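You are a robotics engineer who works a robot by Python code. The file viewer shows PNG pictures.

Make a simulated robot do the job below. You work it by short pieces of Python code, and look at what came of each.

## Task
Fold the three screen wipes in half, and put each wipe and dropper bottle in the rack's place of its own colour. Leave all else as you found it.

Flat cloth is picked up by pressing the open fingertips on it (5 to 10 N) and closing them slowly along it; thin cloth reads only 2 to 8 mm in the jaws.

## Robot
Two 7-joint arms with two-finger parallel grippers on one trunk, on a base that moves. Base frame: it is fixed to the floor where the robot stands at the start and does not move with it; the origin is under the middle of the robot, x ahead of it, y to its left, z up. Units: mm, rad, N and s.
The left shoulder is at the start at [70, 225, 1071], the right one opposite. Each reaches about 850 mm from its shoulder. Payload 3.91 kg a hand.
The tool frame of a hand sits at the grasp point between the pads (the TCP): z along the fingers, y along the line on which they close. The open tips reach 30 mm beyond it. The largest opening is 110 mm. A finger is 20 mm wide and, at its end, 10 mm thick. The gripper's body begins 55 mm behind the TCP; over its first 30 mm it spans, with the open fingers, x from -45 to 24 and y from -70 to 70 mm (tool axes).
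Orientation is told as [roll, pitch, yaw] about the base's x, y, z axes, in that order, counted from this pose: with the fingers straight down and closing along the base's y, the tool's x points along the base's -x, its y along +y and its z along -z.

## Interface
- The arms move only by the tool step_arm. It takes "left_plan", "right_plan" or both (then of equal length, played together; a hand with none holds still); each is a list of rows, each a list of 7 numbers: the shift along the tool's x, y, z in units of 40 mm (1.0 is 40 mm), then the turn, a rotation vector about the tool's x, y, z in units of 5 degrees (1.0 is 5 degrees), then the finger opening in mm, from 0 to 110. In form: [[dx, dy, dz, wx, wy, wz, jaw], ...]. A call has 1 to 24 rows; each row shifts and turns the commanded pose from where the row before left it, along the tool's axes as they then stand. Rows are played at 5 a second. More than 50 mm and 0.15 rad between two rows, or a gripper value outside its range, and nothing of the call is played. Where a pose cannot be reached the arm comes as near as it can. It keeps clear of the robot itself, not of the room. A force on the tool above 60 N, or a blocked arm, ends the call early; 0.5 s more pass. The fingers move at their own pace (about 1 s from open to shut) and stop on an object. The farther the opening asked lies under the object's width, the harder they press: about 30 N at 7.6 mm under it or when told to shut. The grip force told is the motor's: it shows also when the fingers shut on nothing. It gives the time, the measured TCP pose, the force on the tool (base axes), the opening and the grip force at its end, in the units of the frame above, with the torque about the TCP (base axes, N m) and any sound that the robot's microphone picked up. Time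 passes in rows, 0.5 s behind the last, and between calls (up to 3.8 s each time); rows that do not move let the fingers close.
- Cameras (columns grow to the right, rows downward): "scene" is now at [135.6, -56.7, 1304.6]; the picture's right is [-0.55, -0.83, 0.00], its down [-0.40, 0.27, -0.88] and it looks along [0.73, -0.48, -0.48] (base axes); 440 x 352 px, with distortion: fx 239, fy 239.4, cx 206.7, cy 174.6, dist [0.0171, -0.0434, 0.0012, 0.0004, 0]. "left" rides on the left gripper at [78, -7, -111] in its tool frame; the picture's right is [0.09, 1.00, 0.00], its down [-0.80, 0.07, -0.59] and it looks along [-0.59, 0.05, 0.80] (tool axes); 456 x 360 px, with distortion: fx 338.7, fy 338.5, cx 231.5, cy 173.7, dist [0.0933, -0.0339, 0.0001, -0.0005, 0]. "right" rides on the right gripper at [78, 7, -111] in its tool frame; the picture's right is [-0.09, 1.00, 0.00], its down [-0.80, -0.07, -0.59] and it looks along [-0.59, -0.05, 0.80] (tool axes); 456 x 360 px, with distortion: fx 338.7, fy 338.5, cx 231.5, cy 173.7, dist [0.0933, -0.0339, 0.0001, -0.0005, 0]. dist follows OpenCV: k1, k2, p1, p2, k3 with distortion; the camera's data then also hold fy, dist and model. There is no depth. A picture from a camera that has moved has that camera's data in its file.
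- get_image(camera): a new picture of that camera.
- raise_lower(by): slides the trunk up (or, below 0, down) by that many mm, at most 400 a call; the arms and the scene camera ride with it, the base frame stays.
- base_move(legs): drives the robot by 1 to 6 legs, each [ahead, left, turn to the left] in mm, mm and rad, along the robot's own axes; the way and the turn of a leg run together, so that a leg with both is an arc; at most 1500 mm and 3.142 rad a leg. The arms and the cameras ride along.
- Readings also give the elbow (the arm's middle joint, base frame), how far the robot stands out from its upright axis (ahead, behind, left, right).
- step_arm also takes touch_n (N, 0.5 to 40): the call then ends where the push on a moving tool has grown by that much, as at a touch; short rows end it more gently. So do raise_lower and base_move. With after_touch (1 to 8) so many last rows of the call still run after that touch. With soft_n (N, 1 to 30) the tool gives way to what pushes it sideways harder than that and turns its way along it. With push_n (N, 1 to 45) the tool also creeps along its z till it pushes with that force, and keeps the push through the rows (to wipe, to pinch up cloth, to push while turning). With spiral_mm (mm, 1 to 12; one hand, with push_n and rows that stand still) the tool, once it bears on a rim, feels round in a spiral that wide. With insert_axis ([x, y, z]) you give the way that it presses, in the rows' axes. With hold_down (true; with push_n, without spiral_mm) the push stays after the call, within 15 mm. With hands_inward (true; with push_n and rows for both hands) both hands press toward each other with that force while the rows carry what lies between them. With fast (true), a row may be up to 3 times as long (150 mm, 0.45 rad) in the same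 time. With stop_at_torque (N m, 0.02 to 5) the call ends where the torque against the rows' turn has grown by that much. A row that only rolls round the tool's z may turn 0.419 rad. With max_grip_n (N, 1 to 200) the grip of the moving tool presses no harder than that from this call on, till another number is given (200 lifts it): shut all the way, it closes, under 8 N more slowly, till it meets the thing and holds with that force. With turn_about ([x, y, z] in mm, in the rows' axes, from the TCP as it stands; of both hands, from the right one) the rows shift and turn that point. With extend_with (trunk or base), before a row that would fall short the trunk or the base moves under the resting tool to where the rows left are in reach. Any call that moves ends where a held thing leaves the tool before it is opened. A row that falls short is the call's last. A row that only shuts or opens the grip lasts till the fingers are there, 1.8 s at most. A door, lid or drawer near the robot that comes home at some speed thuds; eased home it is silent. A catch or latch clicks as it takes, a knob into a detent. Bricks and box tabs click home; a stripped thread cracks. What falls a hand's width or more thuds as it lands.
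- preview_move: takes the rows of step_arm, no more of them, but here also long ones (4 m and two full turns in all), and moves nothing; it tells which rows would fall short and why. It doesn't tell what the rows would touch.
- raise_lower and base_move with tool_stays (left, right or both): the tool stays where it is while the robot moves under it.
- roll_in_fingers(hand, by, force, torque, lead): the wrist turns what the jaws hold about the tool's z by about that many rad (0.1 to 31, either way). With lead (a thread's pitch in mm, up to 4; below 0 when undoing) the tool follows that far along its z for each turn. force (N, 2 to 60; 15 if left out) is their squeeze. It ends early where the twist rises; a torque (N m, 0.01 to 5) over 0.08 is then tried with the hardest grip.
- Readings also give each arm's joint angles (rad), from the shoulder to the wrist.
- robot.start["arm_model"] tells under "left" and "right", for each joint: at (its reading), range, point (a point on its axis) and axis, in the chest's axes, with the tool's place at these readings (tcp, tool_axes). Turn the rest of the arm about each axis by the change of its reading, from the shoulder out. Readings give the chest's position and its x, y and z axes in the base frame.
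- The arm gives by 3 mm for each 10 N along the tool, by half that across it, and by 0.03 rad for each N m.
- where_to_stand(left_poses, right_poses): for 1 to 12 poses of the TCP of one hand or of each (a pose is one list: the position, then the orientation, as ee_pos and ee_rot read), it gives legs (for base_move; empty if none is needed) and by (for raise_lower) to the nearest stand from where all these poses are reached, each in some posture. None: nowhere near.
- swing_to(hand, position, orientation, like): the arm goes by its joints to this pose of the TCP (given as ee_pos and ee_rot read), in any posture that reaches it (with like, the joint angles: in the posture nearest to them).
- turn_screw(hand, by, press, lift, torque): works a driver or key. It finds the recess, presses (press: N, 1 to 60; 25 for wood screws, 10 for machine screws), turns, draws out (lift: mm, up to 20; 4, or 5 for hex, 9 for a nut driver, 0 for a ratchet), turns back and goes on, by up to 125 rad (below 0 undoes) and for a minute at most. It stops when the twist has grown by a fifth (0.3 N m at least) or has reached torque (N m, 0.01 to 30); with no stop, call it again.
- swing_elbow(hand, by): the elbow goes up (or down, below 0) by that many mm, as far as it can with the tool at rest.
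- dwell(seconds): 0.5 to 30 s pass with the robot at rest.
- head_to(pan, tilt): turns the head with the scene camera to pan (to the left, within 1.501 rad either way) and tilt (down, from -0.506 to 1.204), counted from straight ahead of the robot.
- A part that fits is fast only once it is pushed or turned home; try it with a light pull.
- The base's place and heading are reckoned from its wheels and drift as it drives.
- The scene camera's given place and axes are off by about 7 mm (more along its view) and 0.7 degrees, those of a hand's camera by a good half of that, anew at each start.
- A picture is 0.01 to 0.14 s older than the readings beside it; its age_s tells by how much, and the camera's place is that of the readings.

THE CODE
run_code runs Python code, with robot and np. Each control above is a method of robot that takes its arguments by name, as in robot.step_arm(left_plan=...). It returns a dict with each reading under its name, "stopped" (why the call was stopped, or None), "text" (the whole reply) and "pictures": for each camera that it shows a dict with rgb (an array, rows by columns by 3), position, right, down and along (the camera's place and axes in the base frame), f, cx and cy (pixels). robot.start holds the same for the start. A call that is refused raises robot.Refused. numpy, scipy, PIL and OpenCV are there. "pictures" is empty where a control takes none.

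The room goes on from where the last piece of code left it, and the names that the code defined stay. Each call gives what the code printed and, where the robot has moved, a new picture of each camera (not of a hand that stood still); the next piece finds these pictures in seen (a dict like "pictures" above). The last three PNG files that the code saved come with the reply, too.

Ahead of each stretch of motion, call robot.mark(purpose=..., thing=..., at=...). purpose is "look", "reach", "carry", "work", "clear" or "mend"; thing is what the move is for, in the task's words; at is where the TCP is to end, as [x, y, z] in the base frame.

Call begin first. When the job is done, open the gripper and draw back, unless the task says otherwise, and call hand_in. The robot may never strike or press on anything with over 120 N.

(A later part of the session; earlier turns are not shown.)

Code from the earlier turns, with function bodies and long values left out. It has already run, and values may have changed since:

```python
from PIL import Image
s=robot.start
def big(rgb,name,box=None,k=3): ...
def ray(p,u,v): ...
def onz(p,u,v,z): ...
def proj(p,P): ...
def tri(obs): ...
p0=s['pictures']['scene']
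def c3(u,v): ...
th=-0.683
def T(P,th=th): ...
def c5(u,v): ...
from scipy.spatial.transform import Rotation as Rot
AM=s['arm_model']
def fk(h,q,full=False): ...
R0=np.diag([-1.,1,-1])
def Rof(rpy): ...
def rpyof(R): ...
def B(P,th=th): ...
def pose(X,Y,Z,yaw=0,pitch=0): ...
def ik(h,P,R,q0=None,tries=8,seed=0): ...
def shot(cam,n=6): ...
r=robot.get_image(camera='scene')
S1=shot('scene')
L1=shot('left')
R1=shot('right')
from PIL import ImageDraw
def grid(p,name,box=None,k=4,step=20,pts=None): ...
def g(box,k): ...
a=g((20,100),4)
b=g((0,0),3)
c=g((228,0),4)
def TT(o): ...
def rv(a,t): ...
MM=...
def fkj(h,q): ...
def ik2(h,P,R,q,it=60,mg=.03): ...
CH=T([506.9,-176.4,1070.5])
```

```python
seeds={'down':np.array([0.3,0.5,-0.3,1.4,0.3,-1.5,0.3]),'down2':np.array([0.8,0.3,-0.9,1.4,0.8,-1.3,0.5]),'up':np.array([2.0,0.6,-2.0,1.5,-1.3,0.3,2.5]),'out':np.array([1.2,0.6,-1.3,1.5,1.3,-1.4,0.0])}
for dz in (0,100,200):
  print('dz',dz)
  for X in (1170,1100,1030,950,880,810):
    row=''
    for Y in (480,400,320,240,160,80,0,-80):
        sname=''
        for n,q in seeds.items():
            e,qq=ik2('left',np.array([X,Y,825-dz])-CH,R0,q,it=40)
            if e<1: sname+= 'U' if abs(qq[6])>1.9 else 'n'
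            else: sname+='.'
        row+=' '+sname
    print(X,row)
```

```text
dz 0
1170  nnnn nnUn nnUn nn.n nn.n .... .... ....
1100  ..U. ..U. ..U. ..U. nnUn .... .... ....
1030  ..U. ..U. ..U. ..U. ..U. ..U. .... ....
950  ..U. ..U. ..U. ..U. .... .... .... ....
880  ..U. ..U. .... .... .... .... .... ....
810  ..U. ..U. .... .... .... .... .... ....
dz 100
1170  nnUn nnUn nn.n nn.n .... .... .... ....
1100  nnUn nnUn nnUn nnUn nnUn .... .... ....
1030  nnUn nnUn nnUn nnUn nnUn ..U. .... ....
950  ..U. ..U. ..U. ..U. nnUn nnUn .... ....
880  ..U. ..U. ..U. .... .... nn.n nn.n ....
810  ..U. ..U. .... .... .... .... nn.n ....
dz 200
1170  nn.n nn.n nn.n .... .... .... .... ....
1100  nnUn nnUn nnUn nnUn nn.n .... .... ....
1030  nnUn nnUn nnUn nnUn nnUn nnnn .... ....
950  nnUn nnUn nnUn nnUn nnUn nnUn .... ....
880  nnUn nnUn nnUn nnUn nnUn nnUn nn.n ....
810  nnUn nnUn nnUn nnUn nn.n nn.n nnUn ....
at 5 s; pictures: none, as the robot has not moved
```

```python
for dz in (160,190):
  print('dz',dz)
  for X in (1170,1130,1100,1030,950,880,810):
    row=''
    for Y in (480,400,320,220,160,110,0,-80):
        sname=''
        for n in ('down','down2','out'):
            e,qq=ik2('left',np.array([X,Y,822-dz])-CH,R0,seeds[n],it=40)
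            sname+='n' if e<1 else '.'
        row+=' '+sname
    print(X,row)
dz=190
for h,tg,q0 in (('left',[880,340,900],s['left_joint angles']),('right',[875,-95,900],s['right_joint angles'])):
  for n in ('down','down2','out'):
    e,q=ik2(h,np.array(tg)-CH-[0,0,dz],R0,seeds[n]);print(h,n,round(e,1),np.round(q,2).tolist(),fkj(h,q)[3][3]+CH+[0,0,dz])
  e,q=ik2(h,np.array(tg)-CH-[0,0,dz],R0,seeds['down2'])
  for t in np.linspace(0,1,9):
    p,r_,_,P=fkj(h,np.array(q0)*(1-t)+q*t);print('  ',p+CH+[0,0,dz],np.round(r_[:,2],2).tolist(),P[3]+CH+[0,0,dz])
```

```text
dz 160
1170  nnn nnn nnn ... ... ... ... ...
1130  nnn nnn nnn nnn nnn ... ... ...
1100  nnn nnn nnn nnn nnn nnn ... ...
1030  nnn nnn nnn nnn nnn nnn ... ...
950  nnn nnn nnn nnn nnn nnn ... ...
880  nnn nnn nnn nnn nnn nnn nnn ...
810  nnn nnn nnn nnn nnn nnn nnn ...
dz 190
1170  nnn nnn nnn ... ... ... ... ...
1130  nnn nnn nnn nnn nnn ... ... ...
1100  nnn nnn nnn nnn nnn ... ... ...
1030  nnn nnn nnn nnn nnn nnn ... ...
950  nnn nnn nnn nnn nnn nnn ... ...
880  nnn nnn nnn nnn nnn nnn nnn ...
810  nnn nnn nnn nnn nnn nnn nnn ...
left down 2.7 [-0.14, 0.03, -0.22, 2.13, 0.0, -1.98, 0.22] [549.  415.3 960.7]
left down2 2.7 [-0.14, 0.03, -0.22, 2.13, 0.0, -1.98, 0.22] [549.  415.3 960.7]
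left out 2.7 [-0.14, 0.03, -0.22, 2.13, 0.0, -1.98, 0.22] [549.  415.3 960.7]
   [1016.1  180.6 1267.8] [0.0, -0.0, -1.0] [ 764.9  350.2 1482.6]
   [1000.1  104.6 1128.7] [-0.03, -0.05, -1.0] [ 824.3  354.3 1413.1]
   [ 942.4   -1.8 1053.8] [-0.05, -0.33, -0.94] [ 859.6  359.5 1329.1]
   [ 890.7  -96.8 1066.1] [-0.02, -0.68, -0.74] [ 867.9  365.9 1238.1]
   [ 900.  -131.  1128.1] [0.18, -0.88, -0.45] [ 848.   373.6 1148.5]
   [ 970.   -78.  1158.2] [0.5, -0.8, -0.33] [ 801.2  382.6 1068.7]
   [1031.3   49.1 1103.5] [0.7, -0.5, -0.51] [ 731.3  392.7 1006.5]
   [1006.2  205.3  990.8] [0.52, -0.17, -0.84] [644.5 403.7 968.9]
   [879.9 340.  898.6] [0.01, -0.0, -1.0] [549.  415.3 960.7]
right down 2.0 [-0.17, -0.03, 0.18, 2.15, -0.0, -1.98, -0.18] [541.2 -34.4 962.2]
right down2 2.0 [-0.17, -0.03, 0.18, 2.15, -0.0, -1.98, -0.18] [541.2 -34.4 962.2]
right out 2.0 [-0.17, -0.03, 0.18, 2.15, -0.0, -1.98, -0.18] [541.2 -34.4 962.2]
   [ 785.5 -236.7 1266.5] [0.01, -0.0, -1.0] [ 485.1 -206.2 1496.5]
   [ 873.  -238.2 1200.1] [0.2, 0.0, -0.98] [ 525.8 -276.6 1441. ]
   [ 960.7 -202.6 1153.3] [0.47, 0.1, -0.87] [ 562.8 -322.7 1363. ]
   [1030.2 -161.1 1135.5] [0.72, 0.17, -0.67] [ 589.9 -339.8 1270.9]
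   [1072.  -145.4 1131.1] [0.88, 0.1, -0.46] [ 603.  -326.2 1175.2]
   [1079.4 -161.6 1108.3] [0.91, -0.13, -0.4] [ 601.4 -283.3 1087.4]
   [1046.3 -182.4 1047.3] [0.76, -0.34, -0.56] [ 587.2 -215.4 1017.7]
   [ 972.9 -167.1  962.7] [0.43, -0.32, -0.84] [ 564.9 -129.5  974.4]
   [874.9 -95.  899. ] [0.01, -0.0, -1.0] [541.2 -34.4 962.2]
at 5 s; pictures: none, as the robot has not moved
```

```python
np.set_printoptions(precision=2,suppress=True)
def ikfix(h,P,R,q,j,val):
    m=MM[h];lo=m['lo'].copy();hi=m['hi'].copy()
    m['lo']=lo.copy();m['hi']=hi.copy();m['lo'][j]=val-.0301;m['hi'][j]=val+.0301
    try: return ik2(h,P,R,q,it=100)
    finally: m['lo']=lo;m['hi']=hi
dz=230
for h,tg,q0,sg in (('left',[880,340,900],s['left_joint angles'],1),('right',[875,-95,900],s['right_joint angles'],-1)):
  q=seeds['down']
  for q2 in (0.1,.3,.5,.7,.9,1.1,1.3,1.6,2.0):
    e,q=ikfix(h,np.array(tg)-CH-[0,0,dz],R0,q,1,q2)
    ps=np.array([fkj(h,np.array(q0)*(1-t)+q*t)[0]+CH+[0,0,dz] for t in np.linspace(0,1,21)])
    u=ps[-1]-ps[0];u/=np.linalg.norm(u);dv=np.linalg.norm(np.cross(ps-ps[0],u),axis=1).max()
    print(h,round(e,1),q,'dev',round(dv),'maxX',ps[:,0].max().round(),'minz',ps[:,2].min().round())
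```

```text
left 0.0 [-0.16  0.1  -0.28  2.05  0.16 -1.88  0.14] dev 358 maxX 1048.0 minz 900.0
left 0.0 [-0.03  0.3  -0.53  2.02  0.75 -1.93 -0.16] dev 329 maxX 1082.0 minz 900.0
left 13.1 [ 0.16  0.5  -0.86  2.    1.28 -1.98 -0.36] dev 298 maxX 1111.0 minz 899.0
left 47.1 [ 0.33  0.7  -1.17  2.12  1.44 -1.98 -0.24] dev 276 maxX 1099.0 minz 914.0
left 121.3 [ 0.56  0.9  -1.52  2.22  1.44 -1.98 -0.02] dev 256 maxX 1096.0 minz 921.0
left 234.1 [ 0.25  1.1  -1.14  2.29  1.44 -1.98 -0.2 ] dev 255 maxX 1116.0 minz 941.0
left 291.2 [ 0.31  1.3  -1.21  2.4   1.44 -1.98 -0.14] dev 243 maxX 1117.0 minz 979.0
left 332.4 [-1.12  1.6   0.18  2.48  1.44 -1.98 -0.2 ] dev 255 maxX 1131.0 minz 1004.0
left 316.3 [-1.12  2.    0.22  2.48  1.44 -1.98  0.18] dev 252 maxX 1149.0 minz 1042.0
right 0.0 [-0.21  0.1   0.04  2.07  0.36 -1.88 -0.36] dev 270 maxX 1095.0 minz 900.0
right 0.1 [-0.16  0.3  -0.15  2.03  0.84 -1.93 -0.6 ] dev 289 maxX 1107.0 minz 900.0
right 9.4 [-0.09  0.5  -0.38  2.01  1.25 -1.98 -0.76] dev 299 maxX 1110.0 minz 898.0
right 31.9 [ 0.    0.7  -0.64  2.06  1.44 -1.98 -0.67] dev 291 maxX 1100.0 minz 904.0
right 63.6 [ 0.14  0.9  -0.92  2.17  1.44 -1.98 -0.42] dev 272 maxX 1078.0 minz 922.0
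right 102.5 [ 0.38  1.1  -1.28  2.31  1.44 -1.98 -0.18] dev 250 maxX 1049.0 minz 948.0
right 176.6 [ 0.78  1.3  -1.75  2.37  1.44 -1.98 -0.1 ] dev 230 maxX 1021.0 minz 971.0
right 252.2 [ 1.6   1.6  -2.54  2.48  1.44 -1.98 -0.25] dev 203 maxX 968.0 minz 1022.0
right 312.0 [ 1.86  2.   -2.54  2.48  1.44 -1.98 -0.74] dev 201 maxX 924.0 minz 1057.0
at 5 s; pictures: none, as the robot has not moved
```

```python
from scipy.spatial.transform import Slerp
Rz=Rot.from_euler('z',th).as_matrix()
last=r0=None
ST={}
def upd(r):
    for k in r:
        if k not in('pictures','text'): ST[k]=r[k]
    return r
upd(s)
ST.update({'left_ee_pos':[902.1,-506.2,1073.4],'left_ee_rot':[0.002,-0.001,-0.686],'right_ee_pos':[460.8,-681.9,1072.3],'right_ee_rot':[0.004,0.001,-0.686]})
def cur(h): return T(ST[h+'_ee_pos']),Rz.T@Rof(ST[h+'_ee_rot'])
def O(roll=0,pitch=0,yaw=0): return Rof(np.radians([roll,pitch,yaw]))   # in table axes
def rows_from(P,R,poses):
    out=[]
    for P2,R2,j in poses:
        P2=np.array(P2,float)
        out.append([float(v) for v in np.r_[R.T@(P2-P)/40,np.degrees(Rot.from_matrix(R.T@R2).as_rotvec())/5,j]]);P,R=P2,R2
    return out
def prev(h,poses):
    r=robot.preview_move(**{h+'_plan':rows_from(*cur(h),poses)});print(r['text']);return r
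def mark(purpose,thing,at): robot.mark(purpose=purpose,thing=thing,at=[float(v) for v in B(at)])
prev('left',[([880,340,900],O(),30),([880,340,823],O(),30),([880,400,890],O(-20),0),([880,480,830],O(-50),0),([880,120,900],O(),30),([880,120,823],O(),30),([880,180,890],O(-20),0),([880,260,830],O(-50),0)])
print(O(-50)[:,2])
```

```text
left hand would fall short: row 5, 6, 7 (row 5: joint 5, 7 at its end (1 is at the shoulder); short by 123.0 mm and 0.279 rad; another posture of the arm reaches the last pose; with extend_with the robot looks for a place from which the rows are in reach)
[ 0.   -0.77 -0.64]
at 5 s; pictures: scene
```

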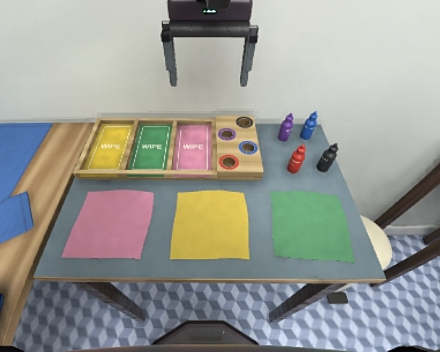

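```python
def show(r,hs=('left','right')):
    upd(r)
    print('t',r.get('clock'),'stopped:',r.get('stopped'))
    for h in hs:
        P,R=cur(h);print(h,P,'rpy',np.degrees(rpyof(R)),'F',T(r[h+'_contact_force']),'open',r[h+'_opening'],'grip',r[h+'_grasp_force'],'q',r[h+'_joint angles'])
    known=('clock','left_','right_','trunk travel','robot x','stands out','chest','head pan')
    for l in r['text'].split('\n'):
        if not l.startswith(known): print('  >',l)
def bpose(P,R): return [float(v) for v in B(P)],[float(v) for v in rpyof(Rz@R)]
mark('reach','pink wipe',[880,340,905])
r=robot.raise_lower(by=230);show(r)
S2=shot('scene');L2=shot('left');R2=shot('right')
e,qL=ikfix('left',np.array([880,340,905])-CH-[0,0,230],R0,seeds['down'],1,0.15);print(e,qL)
pos,ori=bpose([880,340,905],O())
try:
    r=robot.swing_to(hand='left',position=pos,orientation=ori,like=[float(v) for v in qL]);show(r)
except robot.Refused as ex: print('refused',ex)
```

```text
t 8.5 stopped: None
left [1020.4   175.71 1304.2 ] rpy [ 0.11 -0.06 -0.17] F [ 0.16 -0.51  1.  ] open 110.0 grip 0.0 q [2.463, -0.15, -2.239, 1.063, -1.464, 1.134, 2.517]
right [ 787.56 -239.09 1301.7 ] rpy [ 0.23  0.06 -0.17] F [-0.31 -0.25  0.6 ] open 109.9 grip 0.0 q [0.431, 2.559, -0.15, 2.056, -1.466, 0.977, 1.805]
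0.15222026766689942 [-0.13  0.15 -0.34  2.06  0.3  -1.9   0.07]
refused it found no way there; nothing moved
at 8 s; pictures: scene, right, left
```

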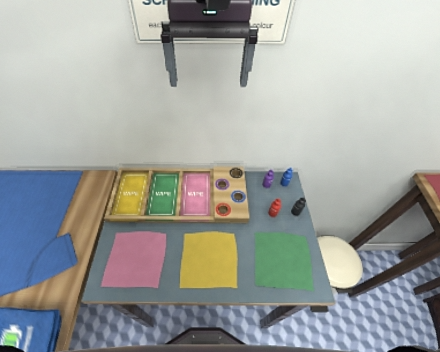

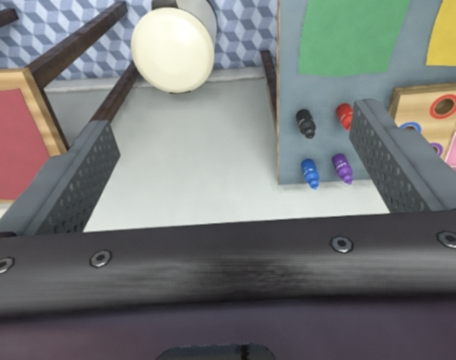

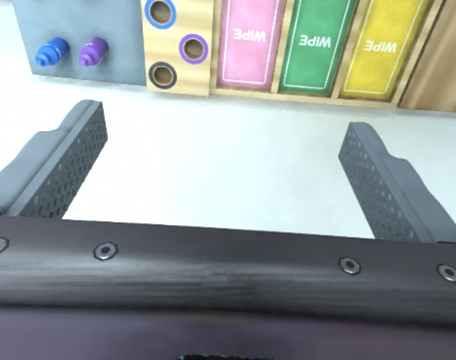

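```python
from scipy.optimize import minimize
CH=T(ST['chest position']);print(CH)
def seg(h,qa,qb,n=9):
    o=[fkj(h,qa*(1-t)+qb*t) for t in np.linspace(0,1,n)]
    ps=np.array([x[0] for x in o])+CH;zs=np.array([x[1][:,2] for x in o])
    u=ps[-1]-ps[0];L=np.linalg.norm(u)+1e-6;u/=L
    t=np.clip((ps-ps[0])@u,0,L);dv=np.linalg.norm(ps-ps[0]-t[:,None]*u,axis=1).max()
    return ps,zs,dv
def via(h,q0,q1,seed=0,n=6):
    m=MM[h];rng=np.random.default_rng(seed);res=[]
    def cost(qm):
        a1,z1,d1=seg(h,q0,qm,7);a2,z2,d2=seg(h,qm,q1,7);ps=np.vstack([a1,a2]);zs=np.vstack([z1,z2])
        return np.linalg.norm(np.diff(ps,axis=0),axis=1).sum()+100*np.linalg.norm(np.diff(zs,axis=0),axis=1).sum()+5*max(0,d1-140)+5*max(0,d2-140)+5*max(0,ps[:,0].max()-1080)+5*max(0,ps[-1,2]-ps[:,2].min())+20*(np.linalg.norm(qm-q0)+np.linalg.norm(q1-qm))
    for k in range(n):
        t=rng.uniform(0,1,7);x=np.clip(q0*(1-t)+q1*t,m['lo']+.06,m['hi']-.06)
        r=minimize(cost,x,method='L-BFGS-B',bounds=list(zip(m['lo']+.05,m['hi']-.05)),options=dict(maxiter=30));res.append((r.fun,r.x))
    res.sort(key=lambda x:x[0]);return res
q0=np.array(ST['left_joint angles']);res=via('left',q0,qL)
for f,x in res:print(round(f),x)
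qm=res[0][1]
for qa,qb in((q0,qm),(qm,qL)):
    ps,zs,dv=seg('left',qa,qb,6);print(dv);print(np.hstack([ps,zs]))
```

```text
[ 506.14  183.63 1301.  ]
925 [ 0.71  0.31 -1.02  1.72 -1.42 -1.44  1.  ]
925 [ 0.71  0.31 -1.02  1.72 -1.42 -1.44  1.  ]
925 [ 0.71  0.31 -1.02  1.72 -1.42 -1.44  0.98]
925 [ 0.71  0.31 -1.02  1.72 -1.42 -1.44  1.03]
925 [ 0.71  0.31 -1.02  1.72 -1.42 -1.44  1.06]
925 [ 0.71  0.31 -1.02  1.72 -1.42 -1.45  1.2 ]
86.21049225046472
[[1017.18  180.92 1307.46    0.     -0.     -1.  ]
 [1024.95  172.51 1166.69    0.02    0.09   -1.  ]
 [1012.23  146.02 1064.6     0.12    0.03   -0.99]
 [1000.97  124.69 1004.38    0.28   -0.09   -0.96]
 [1002.42  141.16  972.96    0.47   -0.1    -0.88]
 [1002.21  216.45  952.35    0.63    0.09   -0.77]]
19.442500224115495
[[1002.21  216.45  952.35    0.63    0.09   -0.77]
 [ 996.21  199.38  959.45    0.61    0.07   -0.79]
 [ 989.2   214.23  961.01    0.54    0.1    -0.83]
 [ 971.13  251.38  950.14    0.4     0.13   -0.91]
 [ 935.15  297.49  929.01    0.2     0.1    -0.97]
 [ 881.53  340.6   905.51    0.      0.     -1.  ]]
at 8 s; pictures: none, as the robot has not moved
```

```python
def swing_q(h,q):
    p,R,_,_=fkj(h,q);pos,ori=bpose(p+CH,R)
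    return robot.swing_to(hand=h,position=pos,orientation=ori,like=[float(v) for v in q])
mark('reach','pink wipe',[880,340,905])
try:
    r=swing_q('left',qm);show(r,['left'])
    pos,ori=bpose([880,340,905],O())
    r=robot.swing_to(hand='left',position=pos,orientation=ori,like=[float(v) for v in qL]);show(r,['left'])
except robot.Refused as ex: print('refused',ex)
```

```text
t 13.1 stopped: None
left [1003.25  215.65  952.8 ] rpy [ 39.76  -0.92 -80.62] F [ 0.33 -0.25 -0.2 ] open 110.0 grip 0.1 q [0.668, 0.309, -0.977, 1.744, -1.375, -1.466, 0.932]
refused it found no way there; nothing moved
at 13 s; pictures: scene, left
```

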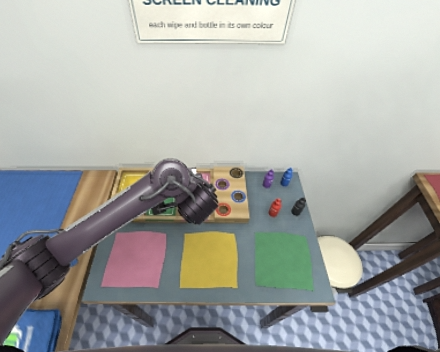

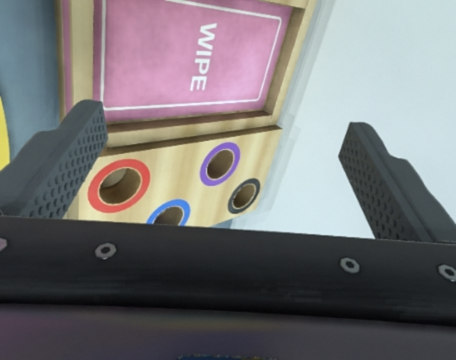

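```python
L3=shot('left')
def prev(h,poses):
    r=robot.preview_move(**{h+'_plan':rows_from(*cur(h),poses)});print(r['text'])
prev('left',[([880,340,905],O(),30)])
prev('left',[([880,340,823],O(),30)])
prev('left',[([880,340,860],O(),30)])
prev('left',[([880,340,905],O(0,-15),30)])
prev('left',[([880,340,905],O(0,-30),30)])
prev('left',[([880,340,905],O(0,0,-90),30)])
prev('left',[([880,340,905],O(0,0,-180),30)])
```

```text
left hand would fall short: row 1 (row 1: the arm would meet the robot's body; short by 140.0 mm and 1.187 rad; another posture of the arm reaches the last pose; with extend_with the robot looks for a place from which the rows are in reach)
every row is in reach
every row is in reach
every row is in reach
every row is in reach
every row is in reach
every row is in reach
at 13 s; pictures: scene
```

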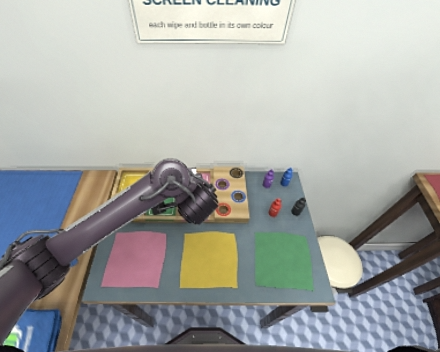

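```python
from scipy.interpolate import PchipInterpolator
def path(h,wps,v=32,w=7,n=None,start=None,ease=True):
    """wps: list of (P,R,jaw). smooth path through them; v mm and w deg per row at most"""
    P,R=start[:2] if start else cur(h); j=start[2] if start else ST.get(h+'_jaw',ST[h+'_opening'])
    Ps=[np.array(P,float)]+[np.array(x[0],float) for x in wps];Rs=[R]+[x[1] for x in wps];Js=[j]+[x[2] for x in wps]
    d=[max(np.linalg.norm(Ps[i+1]-Ps[i])/v,np.degrees(Rot.from_matrix(Rs[i].T@Rs[i+1]).magnitude())/w,1e-3) for i in range(len(wps))]
    u=np.r_[0,np.cumsum(d)]
    if n is None: n=int(np.ceil(u[-1]*(1.2 if ease else 1)))+(1 if ease else 0)
    t=np.arange(1,n+1)/n
    if ease: t=t-0.2*np.sin(2*np.pi*t)/(2*np.pi)*1.0
    uu=np.clip(t*u[-1],0,u[-1])
    f=PchipInterpolator(u,np.array(Ps)) if len(wps)>1 else (lambda x:Ps[0]+np.outer(x/u[-1],Ps[1]-Ps[0]))
    sl=Slerp(u,Rot.from_matrix(np.array(Rs)))
    return [(p,r_,float(np.clip(jj,0,110))) for p,r_,jj in zip(f(uu),sl(uu).as_matrix(),np.interp(uu,u,Js))]
def run(h,poses,check=True,quiet=False,**kw):
    rows=rows_from(*cur(h),poses)
    if check:
        for i in range(1):
            t=robot.preview_move(**{h+'_plan':rows[:24] if len(rows)<=24 else rows_from(*cur(h),[poses[k] for k in np.linspace(0,len(poses)-1,24).round().astype(int)])})['text']
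            if 'every row is in reach' not in t: raise RuntimeError(t)
    nch=int(np.ceil(len(rows)/24))
    for ch in np.array_split(np.arange(len(rows)),nch):
        r=upd(robot.step_arm(**{h+'_plan':[rows[i] for i in ch]},**kw));ST[h+'_jaw']=rows[ch[-1]][6]
        if r['stopped']:break
    if not quiet: show(r,[h])
    return r
def move(h,wps,v=32,w=7,n=None,ease=True,jawnow=False,**kw):
    ps=path(h,wps,v,w,n,ease=ease)
    if jawnow: ps=[(p,r_,wps[-1][2]) for p,r_,_ in ps]
    return run(h,ps,**kw)
mark('reach','pink wipe',[880,335,858])
r=move('left',[([880,335,858],O(),30)],jawnow=True)
L4=shot('left');grid(L4,'a.png',(0,0,456,240),3)
```

```text
t 17.4 stopped: None
left [878.78 335.34 858.  ] rpy [-0.06  0.17 -0.06] F [-0.19  0.23  0.5 ] open 30.0 grip 0.1 q [-0.188, -0.161, 0.031, 1.927, -0.763, -1.791, 0.693]
  > left joints allow a turn about the tool's z of: [0.0, -3.491]
at 17 s; pictures: scene, left, a.png
```

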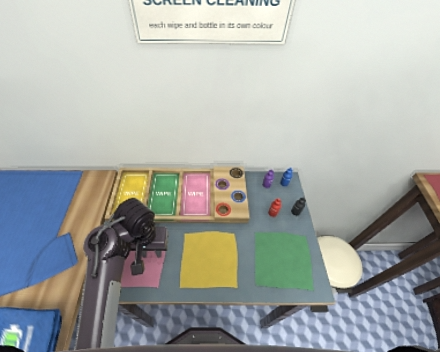

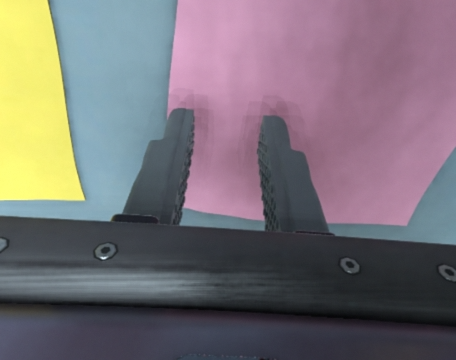

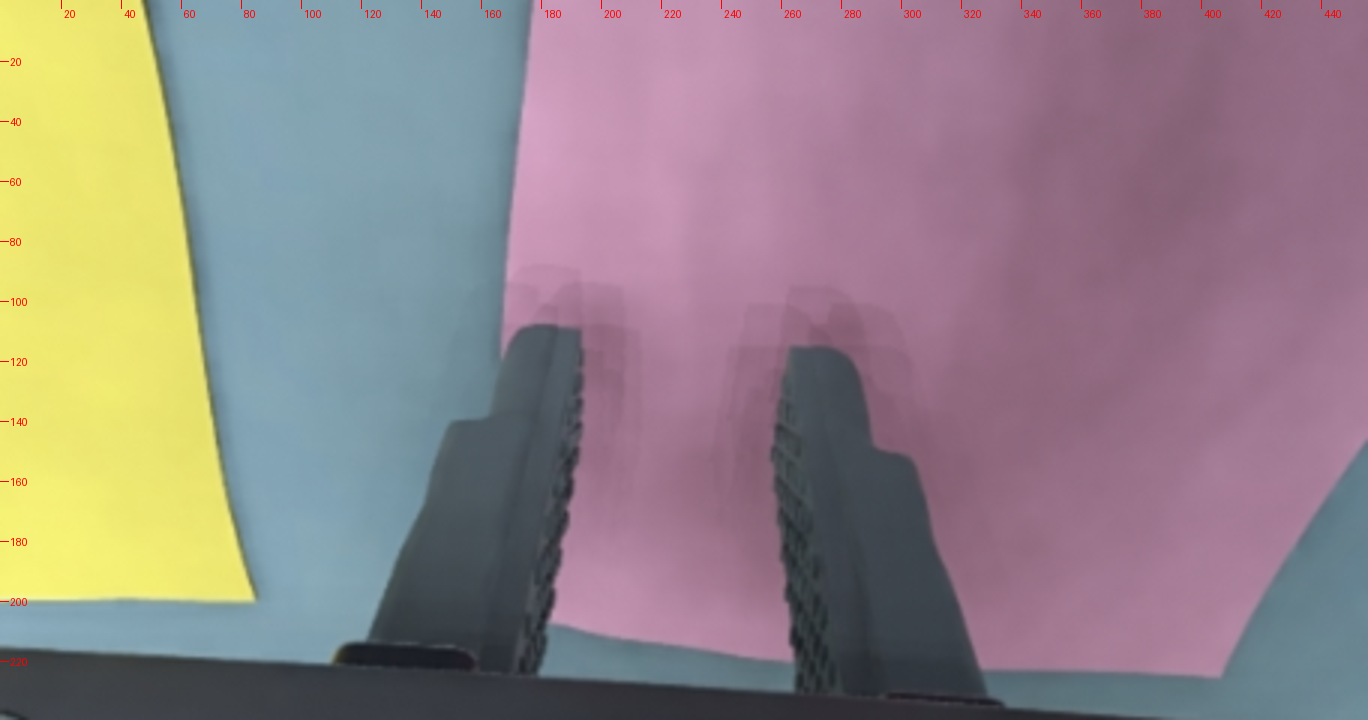

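```python
P,R=cur('left')
def tool2b(h,x): 
    P,R=cur(h);return B(P+R@np.array(x,float))
print([proj(L4,tool2b('left',x))[0] for x in ([10,15,30],[10,-15,30],[-10,15,30],[-10,-15,30],[10,25,30],[10,-25,30])], b(790,347),b(582,328))
for z in (790,795):
    print(z,[T(onz(L4,*b(*u),z))[:2] for u in [(532,0),(515,170),(502,340),(1221,677),(257,601),(143,0)]])
print(TT([(L4,*b(1221,677)),(S1,*a(272,367))]),TT([(L4,*b(257,601)),(S1,*a(630,371))]))
grid(S2,'a.png',(70,150,350,320),5)
grid(R2,'b.png',(256,0,456,200),5)
```

```text
[array([266.2 , 111.17]), array([200.5 , 105.81]), array([260.05, 148.17]), array([199.16, 143.59]), array([287.86, 112.84]), array([178.19, 103.9 ])] (262.8333333333333, 115.16666666666667) (193.5, 108.83333333333333)
790 [array([834.06, 305.55]), array([860.39, 302.19]), array([892.96, 298.93]), array([968.61, 470.85]), array([964.44, 241.84]), array([840.49, 245.89])]
795 [array([833.14, 306.18]), array([858.74, 302.91]), array([890.41, 299.74]), array([963.96, 466.89]), array([959.9 , 244.24]), array([839.4 , 248.17])]
(array([953.15, 460.04, 805.56]), [1.8, 1.8]) (array([945.67, 251.52, 810.18]), [0.4, 0.4])
at 17 s; pictures: a.png, b.png
```

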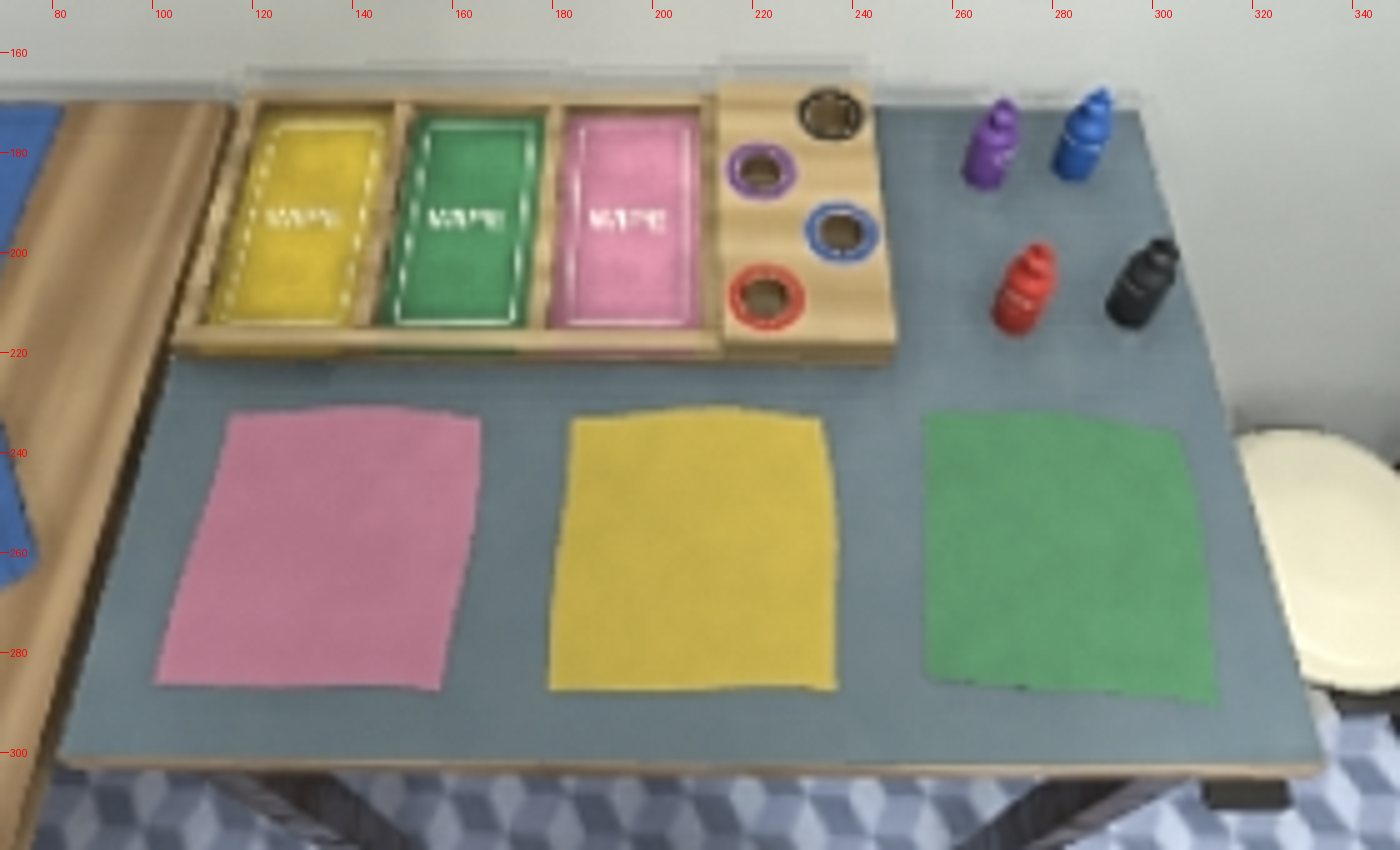

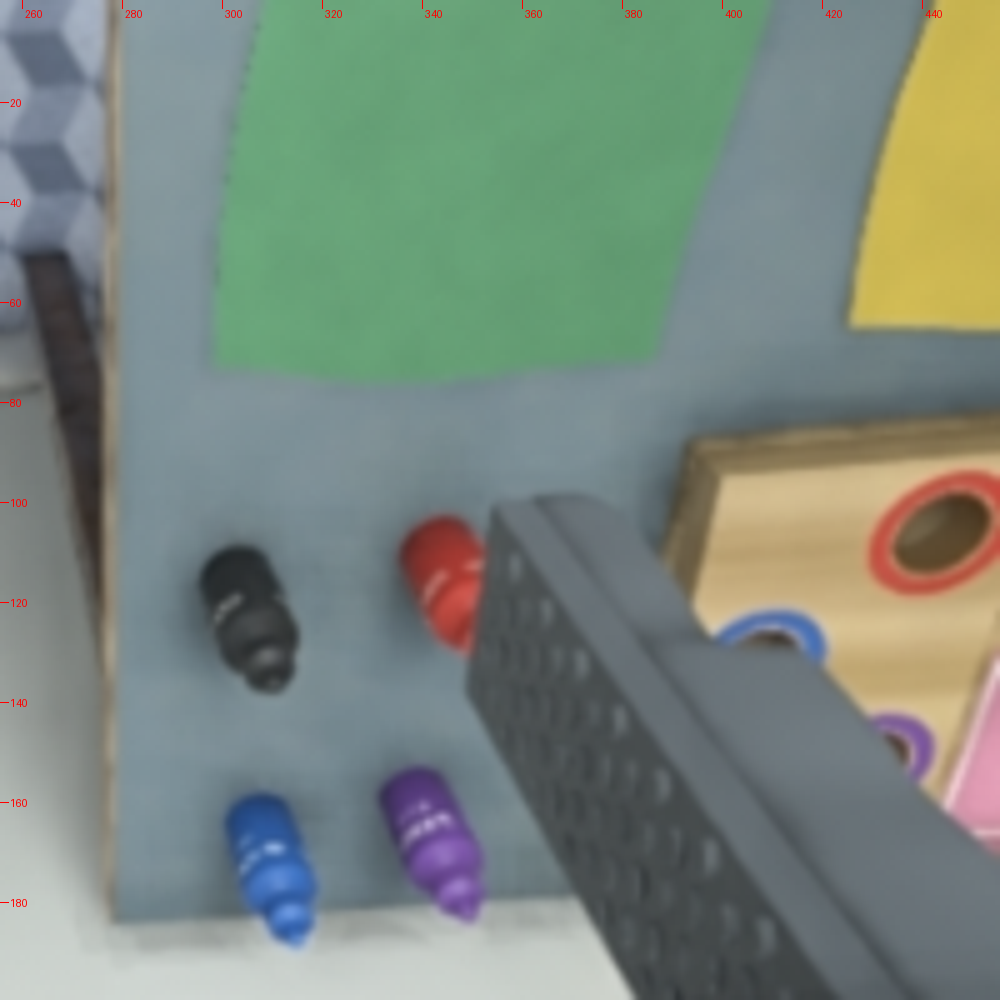

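```python
mark('reach','pink wipe',[880,326,825])
r=move('left',[([880,326,842],O(),30),([880,326,815],O(),30)],v=6,touch_n=4,ease=False)
L5=shot('left');grid(L5,'a.png',(100,0,360,240),4)
```

```text
t 19.5 stopped: stopped in row 7 (left hand): the force on the tool changed by as much as was asked; the commanded pose now lies on the row's line, as far along as the tool got
left [880.66 325.27 831.3 ] rpy [-0.06  0.17 -0.06] F [-0.73 -0.21  1.9 ] open 30.0 grip 0.1 q [-0.176, -0.091, -0.031, 1.845, -0.747, -1.707, 0.759]
  > left joints allow a turn about the tool's z of: [0.175, -3.665]
  > stopped in row 7 (left hand): the force on the tool changed by as much as was asked; the commanded pose now lies on the row's line, as far along as the tool got
at 19 s; pictures: scene, left, a.png
```

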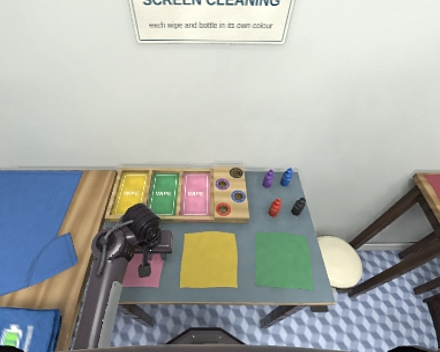

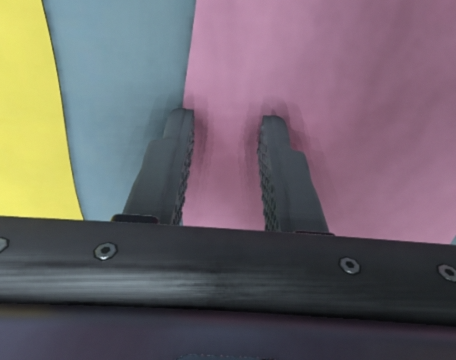

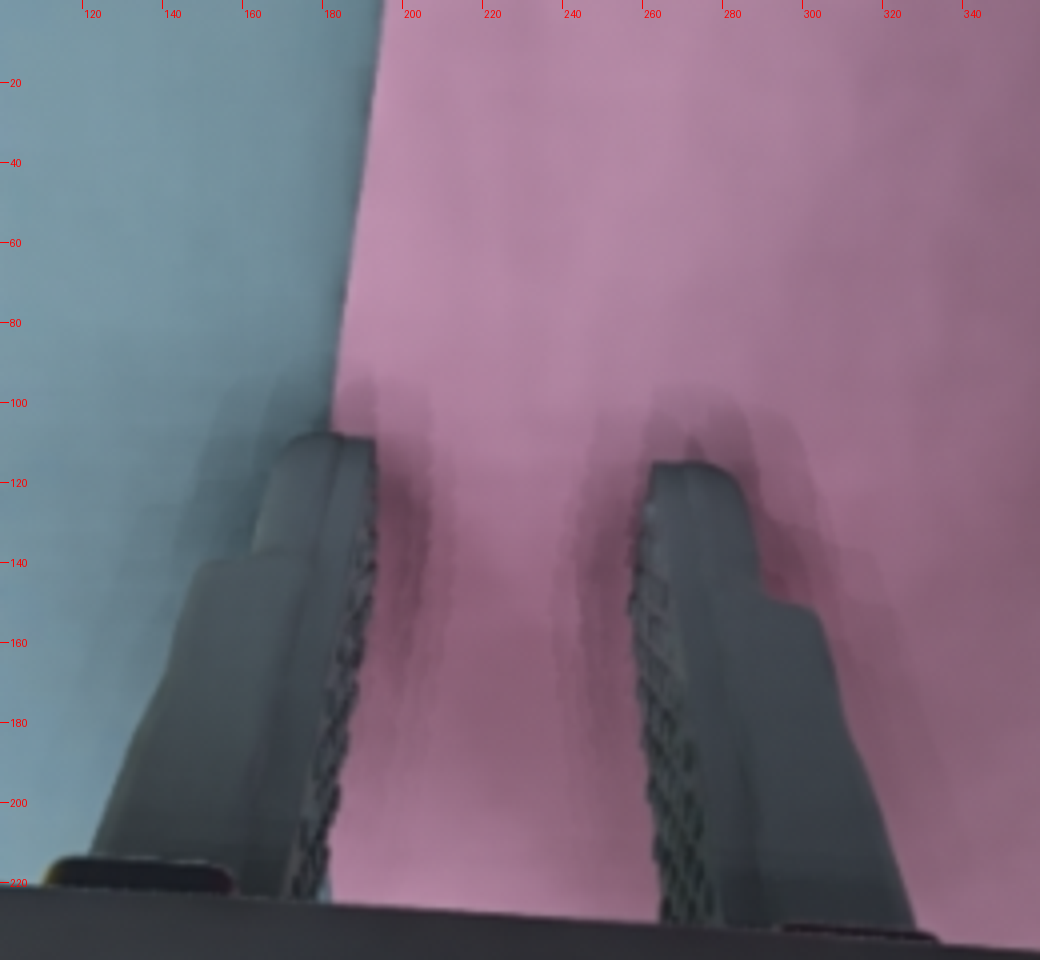

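```python
def pinch(h,j0,F=7,step=3.4):
    js=[j0]*3+list(np.arange(j0-step,1,-step))+[0,0,0]
    r=robot.step_arm(**{h+'_plan':[[0,0,0,0,0,0,float(j)] for j in js]},push_n=F);ST[h+'_jaw']=0;show(r,[h]);return r
mark('work','pink wipe',[880,326,830])
r=pinch('left',30)
L6=shot('left');grid(L6,'a.png',(0,0,456,240),3)
S6=shot('scene');grid(S6,'b.png',(80,200,260,310),6)
```

```text
t 24.0 stopped: None
left [880.29 325.09 831.3 ] rpy [-0.11 -0.11  0.06] F [-1.15 -2.87  6.3 ] open 2.0 grip 30.2 q [-0.175, -0.087, -0.035, 1.843, -0.742, -1.7, 0.759]
  > left joints allow a turn about the tool's z of: [0.349, -3.665]
at 24 s; pictures: scene, left, a.png, b.png
```

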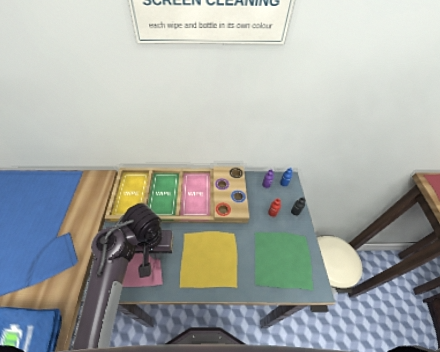

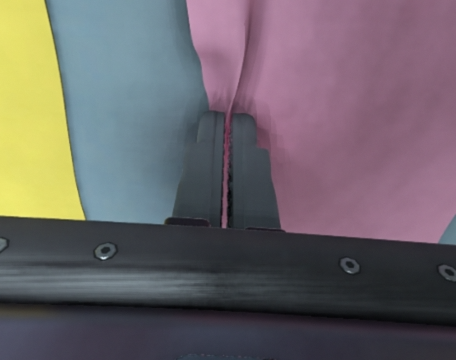

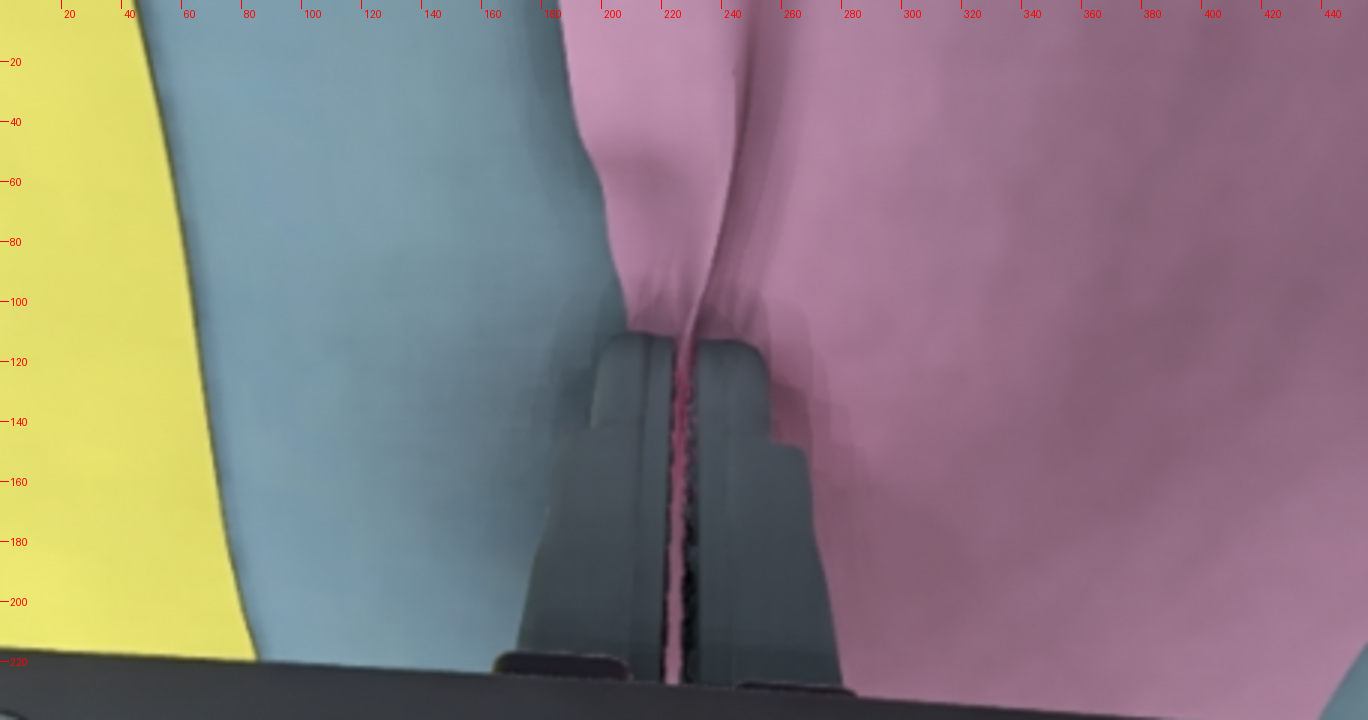

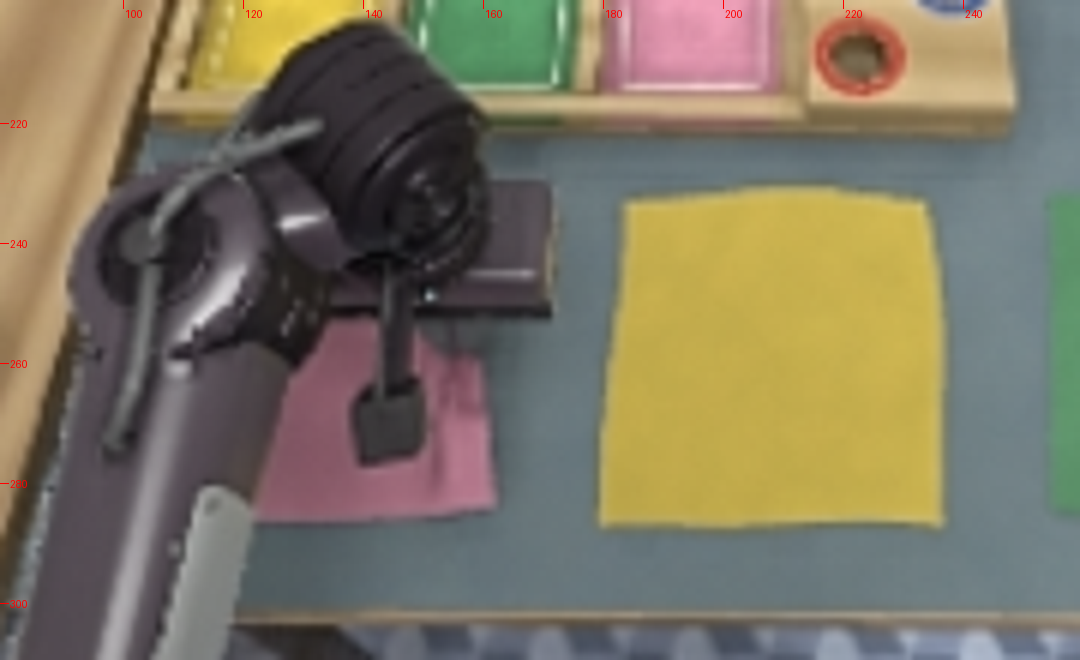

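```python
def tipw(X,Y,Z,R,j): return (np.array([X,Y,Z],float)-30*R[:,2],R,j)
mark('work','pink wipe',tipw(880,382,852,O(-22),0)[0])
r=move('left',[tipw(880,338,825,O(-4),0),tipw(880,358,845,O(-12),0),tipw(880,382,852,O(-22),0)],v=10,w=4)
L7=shot('left');grid(L7,'a.png',(0,0,456,240),3)
S7=shot('scene');grid(S7,'b.png',(80,200,260,310),6)
```

```text
Traceback (most recent call last):
  File "code22", line 4, in <module>
    r=move('left',[tipw(880,338,825,O(-4),0),tipw(880,358,845,O(-12),0),tipw(880,382,852,O(-22),0)],v=10,w=4)
  File "code18", line 31, in move
    return run(h,ps,**kw)
  File "code18", line 21, in run
    if 'every row is in reach' not in t: raise RuntimeError(t)
                                         ^^^^^^^^^^^^^^^^^^^^^
RuntimeError: left hand would fall short: row 3, 4, 5, 6, 7, 8, 9, 10, 11, 12 (row 3: the arm would meet the robot's body; short by 3.0 mm and 0.0 rad; another posture of the arm reaches the last pose; with extend_with the robot looks for a place from which the rows are in reach)
at 24 s; pictures: scene
```

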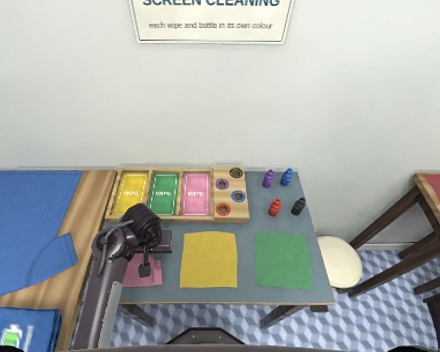

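```python
CH=T(ST['chest position']);print(CH)
for dz in (0,60,90,120):
    q=np.array(ST['left_joint angles']);print(dz)
    for wp in [tipw(880,326,801,O(),0),tipw(880,338,825,O(-4),0),tipw(880,382,852,O(-22),0),tipw(880,430,815,O(-50),0),tipw(880,120,830,O(),0),tipw(880,165,852,O(-22),0),tipw(880,220,815,O(-50),0)]:
        e,q=ik2('left',wp[0]-CH-[0,0,dz],wp[1],q);print('  ',round(e,1),q)
prev('left',[tipw(880,338,825,O(-4,-8),0),tipw(880,358,845,O(-12,-12),0),tipw(880,382,852,O(-22,-12),0),tipw(880,430,815,O(-50,0),0)])
prev('left',[tipw(880,338,825,O(0),0),tipw(880,358,845,O(0),0),tipw(880,382,852,O(0),0),tipw(880,430,815,O(0,0),0)])
```

```text
[ 504.37  182.96 1300.7 ]
0
   0.0 [-0.17 -0.08 -0.04  1.84 -0.74 -1.7   0.76]
   0.1 [-0.18 -0.23  0.12  1.91 -0.77 -1.77  0.6 ]
   0.0 [-0.11 -0.37  0.33  1.98  0.14 -1.89 -0.51]
   32.7 [ 0.26 -0.37  0.92  1.55  0.33 -1.98 -1.09]
   0.0 [ 0.35 -0.09 -1.13  1.41  1.3  -1.86 -0.18]
   0.0 [ 0.02 -0.15 -0.61  1.73  1.37 -1.77 -0.74]
   19.7 [ 0.01 -0.37  0.06  1.56  1.44 -1.98 -1.5 ]
60
   0.0 [-0.13  0.07 -0.15  1.66 -0.71 -1.5   0.87]
   0.2 [-0.17 -0.08  0.05  1.74 -0.82 -1.57  0.76]
   0.1 [-0.11 -0.36  0.33  1.82  0.35 -1.74 -0.72]
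   0.0 [ 0.31 -0.29  1.02  1.33  0.32 -1.97 -1.17]
   0.0 [ 0.14 -0.37 -0.75  1.18  1.39 -1.4  -0.58]
   0.2 [-0.22 -0.37 -0.28  1.7   0.49 -1.49 -0.3 ]
   0.0 [ 0.02  0.12  0.02  1.27 -1.41 -0.56  1.25]
90
   0.0 [-0.1   0.14 -0.23  1.56 -0.68 -1.4   0.91]
   0.2 [-0.15  0.02 -0.02  1.64 -0.82 -1.46  0.84]
   11.3 [ 0.11 -0.37  0.83  1.54 -1.44 -1.65  0.65]
   0.1 [ 0.5  -0.19  1.59  1.03 -1.04 -1.95 -0.17]
   0.1 [ 0.19 -0.08 -0.7   1.29 -0.6  -1.47  1.3 ]
   0.2 [-0.08 -0.16 -0.14  1.53 -0.99 -1.32  1.1 ]
   0.1 [ 0.05 -0.07  0.3   1.1  -1.43 -0.82  0.98]
120
   0.2 [-0.06  0.19 -0.32  1.45 -0.62 -1.29  0.93]
   0.2 [-0.12  0.11 -0.11  1.54 -0.78 -1.34  0.9 ]
   0.0 [ 0.08 -0.27  0.75  1.43 -1.44 -1.54  0.71]
   0.1 [ 0.42 -0.03  1.46  0.74 -1.22 -1.76  0.04]
   0.0 [ 0.15 -0.1  -0.74  1.23 -0.2  -1.4   0.94]
   0.0 [-0.14 -0.21 -0.14  1.49 -0.6  -1.3   0.69]
   0.0 [ 0.13 -0.29  0.74  0.98 -1.29 -1.2   0.52]
left hand would fall short: row 2, 4 (row 2: the arm would meet the robot's body; short by 16.0 mm and 0.07 rad; another posture of the arm reaches the last pose; with extend_with the robot looks for a place from which the rows are in reach)
left hand would fall short: row 2, 3, 4 (row 2: the arm would meet the robot's body; short by 14.0 mm and 0.0 rad; another posture of the arm reaches the last pose; with extend_with the robot looks for a place from which the rows are in reach)
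at 24 s; pictures: scene
```

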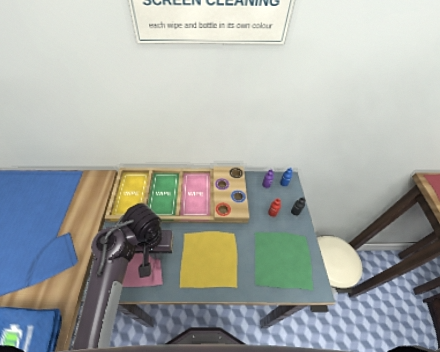

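```python
def scan(h,P,R,dz=0,dx=0,dy=0,ret=False):
    out=[];sg=1 if h=='left' else -1
    for q5 in np.arange(-1.4,1.41,.35):
        for sd in (np.array([0.1,0.1,0,1.5,q5,-1.4,-q5]),):
            e,q=ikfix(h,np.array(P)-CH-[dx,dy,dz],R,sd,4,q5)
            if e<1: out.append(q)
    if ret:return out
    for q in out:print('     ',q,(fkj(h,q)[3][3]+CH+[dx,dy,dz]).round())
for dz in (90,):
  for wp in [tipw(880,326,801,O(),0),tipw(880,382,852,O(-22),0),tipw(880,430,815,O(-35),0),tipw(880,430,815,O(-50),0)]:
    print(dz,wp[0]);scan('left',wp[0],wp[1],dz)
```

```text
90 [880. 326. 831.]
      [ 0.02  0.24 -0.33  1.49 -1.05 -1.3   1.36] [ 596.  475. 1098.]
      [-0.09  0.14 -0.23  1.56 -0.7  -1.39  0.94] [ 563.  447. 1092.]
      [-0.15  0.09 -0.23  1.59 -0.35 -1.42  0.59] [ 547.  432. 1092.]
      [-0.17  0.05 -0.26  1.61 -0.   -1.43  0.27] [ 539.  419. 1092.]
      [-0.17 -0.   -0.29  1.59  0.35 -1.42 -0.06] [ 539.  404. 1092.]
      [-0.15 -0.07 -0.3   1.56  0.7  -1.39 -0.41] [ 546.  382. 1092.]
      [-0.11 -0.22 -0.22  1.49  1.05 -1.3  -0.83] [ 560.  341. 1098.]
90 [880.   393.24 879.82]
      [-0.07 -0.33  0.3   1.7   0.7  -1.67 -1.02] [ 570.  317. 1105.]
      [-0.04 -0.27  0.23  1.64  1.05 -1.7  -1.28] [ 581.  333. 1100.]
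      [ 0.01 -0.19  0.14  1.56  1.4  -1.76 -1.54] [ 595.  356. 1096.]
90 [880.   447.21 839.57]
      [ 0.06  0.56 -0.07  1.19 -1.4  -0.37  1.22] [ 607.  567. 1137.]
      [ 0.35 -0.33  1.28  1.31 -1.05 -1.79 -0.05] [ 676.  330. 1120.]
      [ 0.29 -0.37  1.17  1.39 -0.7  -1.76 -0.32] [ 661.  318. 1119.]
      [ 0.19 -0.35  0.84  1.43  0.35 -1.75 -1.1 ] [ 639.  321. 1112.]
      [ 0.19 -0.3   0.74  1.39  0.7  -1.76 -1.37] [ 641.  333. 1109.]
      [ 0.21 -0.24  0.65  1.31  1.05 -1.79 -1.64] [ 648.  350. 1106.]
      [ 0.24 -0.16  0.56  1.19  1.4  -1.85 -1.92] [ 659.  374. 1105.]
90 [880.   452.98 834.28]
      [ 0.25  0.65 -0.36  0.86 -1.4   0.1   1.07] [ 650.  586. 1160.]
      [ 0.5  -0.19  1.59  1.03 -1.05 -1.95 -0.17] [ 715.  372. 1130.]
      [ 0.45 -0.25  1.45  1.14 -0.7  -1.91 -0.45] [ 704.  354. 1127.]
      [ 0.41 -0.28  1.32  1.2  -0.35 -1.89 -0.71] [ 693.  345. 1123.]
      [ 0.36 -0.28  1.18  1.22  0.   -1.88 -0.97] [ 684.  344. 1120.]
      [ 0.33 -0.25  1.05  1.2   0.35 -1.89 -1.23] [ 678.  351. 1116.]
      [ 0.32 -0.2   0.93  1.14  0.7  -1.91 -1.5 ] [ 677.  366. 1113.]
      [ 0.33 -0.12  0.8   1.03  1.05 -1.95 -1.78] [ 681.  387. 1112.]
at 24 s; pictures: none, as the robot has not moved
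```

```python
mark('work','pink wipe',[880,326,831])
r=robot.raise_lower(by=100,tool_stays='left');show(r,['left'])
CH=T(ST['chest position']);print(CH)
for rr in (0,-20,-35,-50):
  prev('left',[tipw(880,338,825,O(rr*.08),0),tipw(880,358,845,O(rr*.24),0),tipw(880,382,852,O(rr*.45),0),tipw(880,410,840,O(rr*.75),0),tipw(880,430,815,O(rr),0)])
```

```text
t 26.1 stopped: None
left [880.21 325.03 831.3 ] rpy [-0.11 -0.11  0.06] F [-0.77 -1.27  7.3 ] open 2.0 grip 29.8 q [-0.099, 0.145, -0.248, 1.541, -0.618, -1.367, 0.874]
[ 503.87  182.94 1399.2 ]
every row is in reach
every row is in reach
every row is in reach
every row is in reach
at 26 s; pictures: scene, right
```

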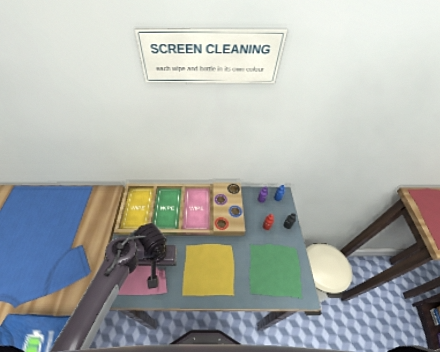

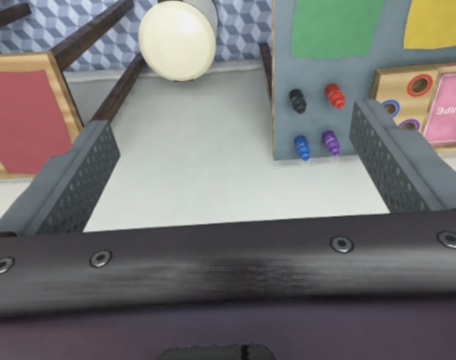

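```python
mark('work','pink wipe',tipw(880,382,854,O(-22),0)[0])
r=move('left',[tipw(880,338,825,O(-4),0),tipw(880,358,846,O(-12),0),tipw(880,382,854,O(-22),0)],v=10,w=4)
L7=shot('left');grid(L7,'a.png',(0,0,456,240),3)
S7=shot('scene');grid(S7,'b.png',(90,210,250,310),7)
```

```text
t 31.0 stopped: None
left [879.55 393.34 878.2 ] rpy [-21.89   0.11  -0.23] F [-0.75  0.29 -1.3 ] open 2.0 grip 30.1 q [0.18, 0.806, -0.599, 1.595, -1.159, -0.382, 1.726]
  > left joints allow a turn about the tool's z of: [5.061, -1.396]
at 31 s; pictures: scene, left, a.png, b.png
```

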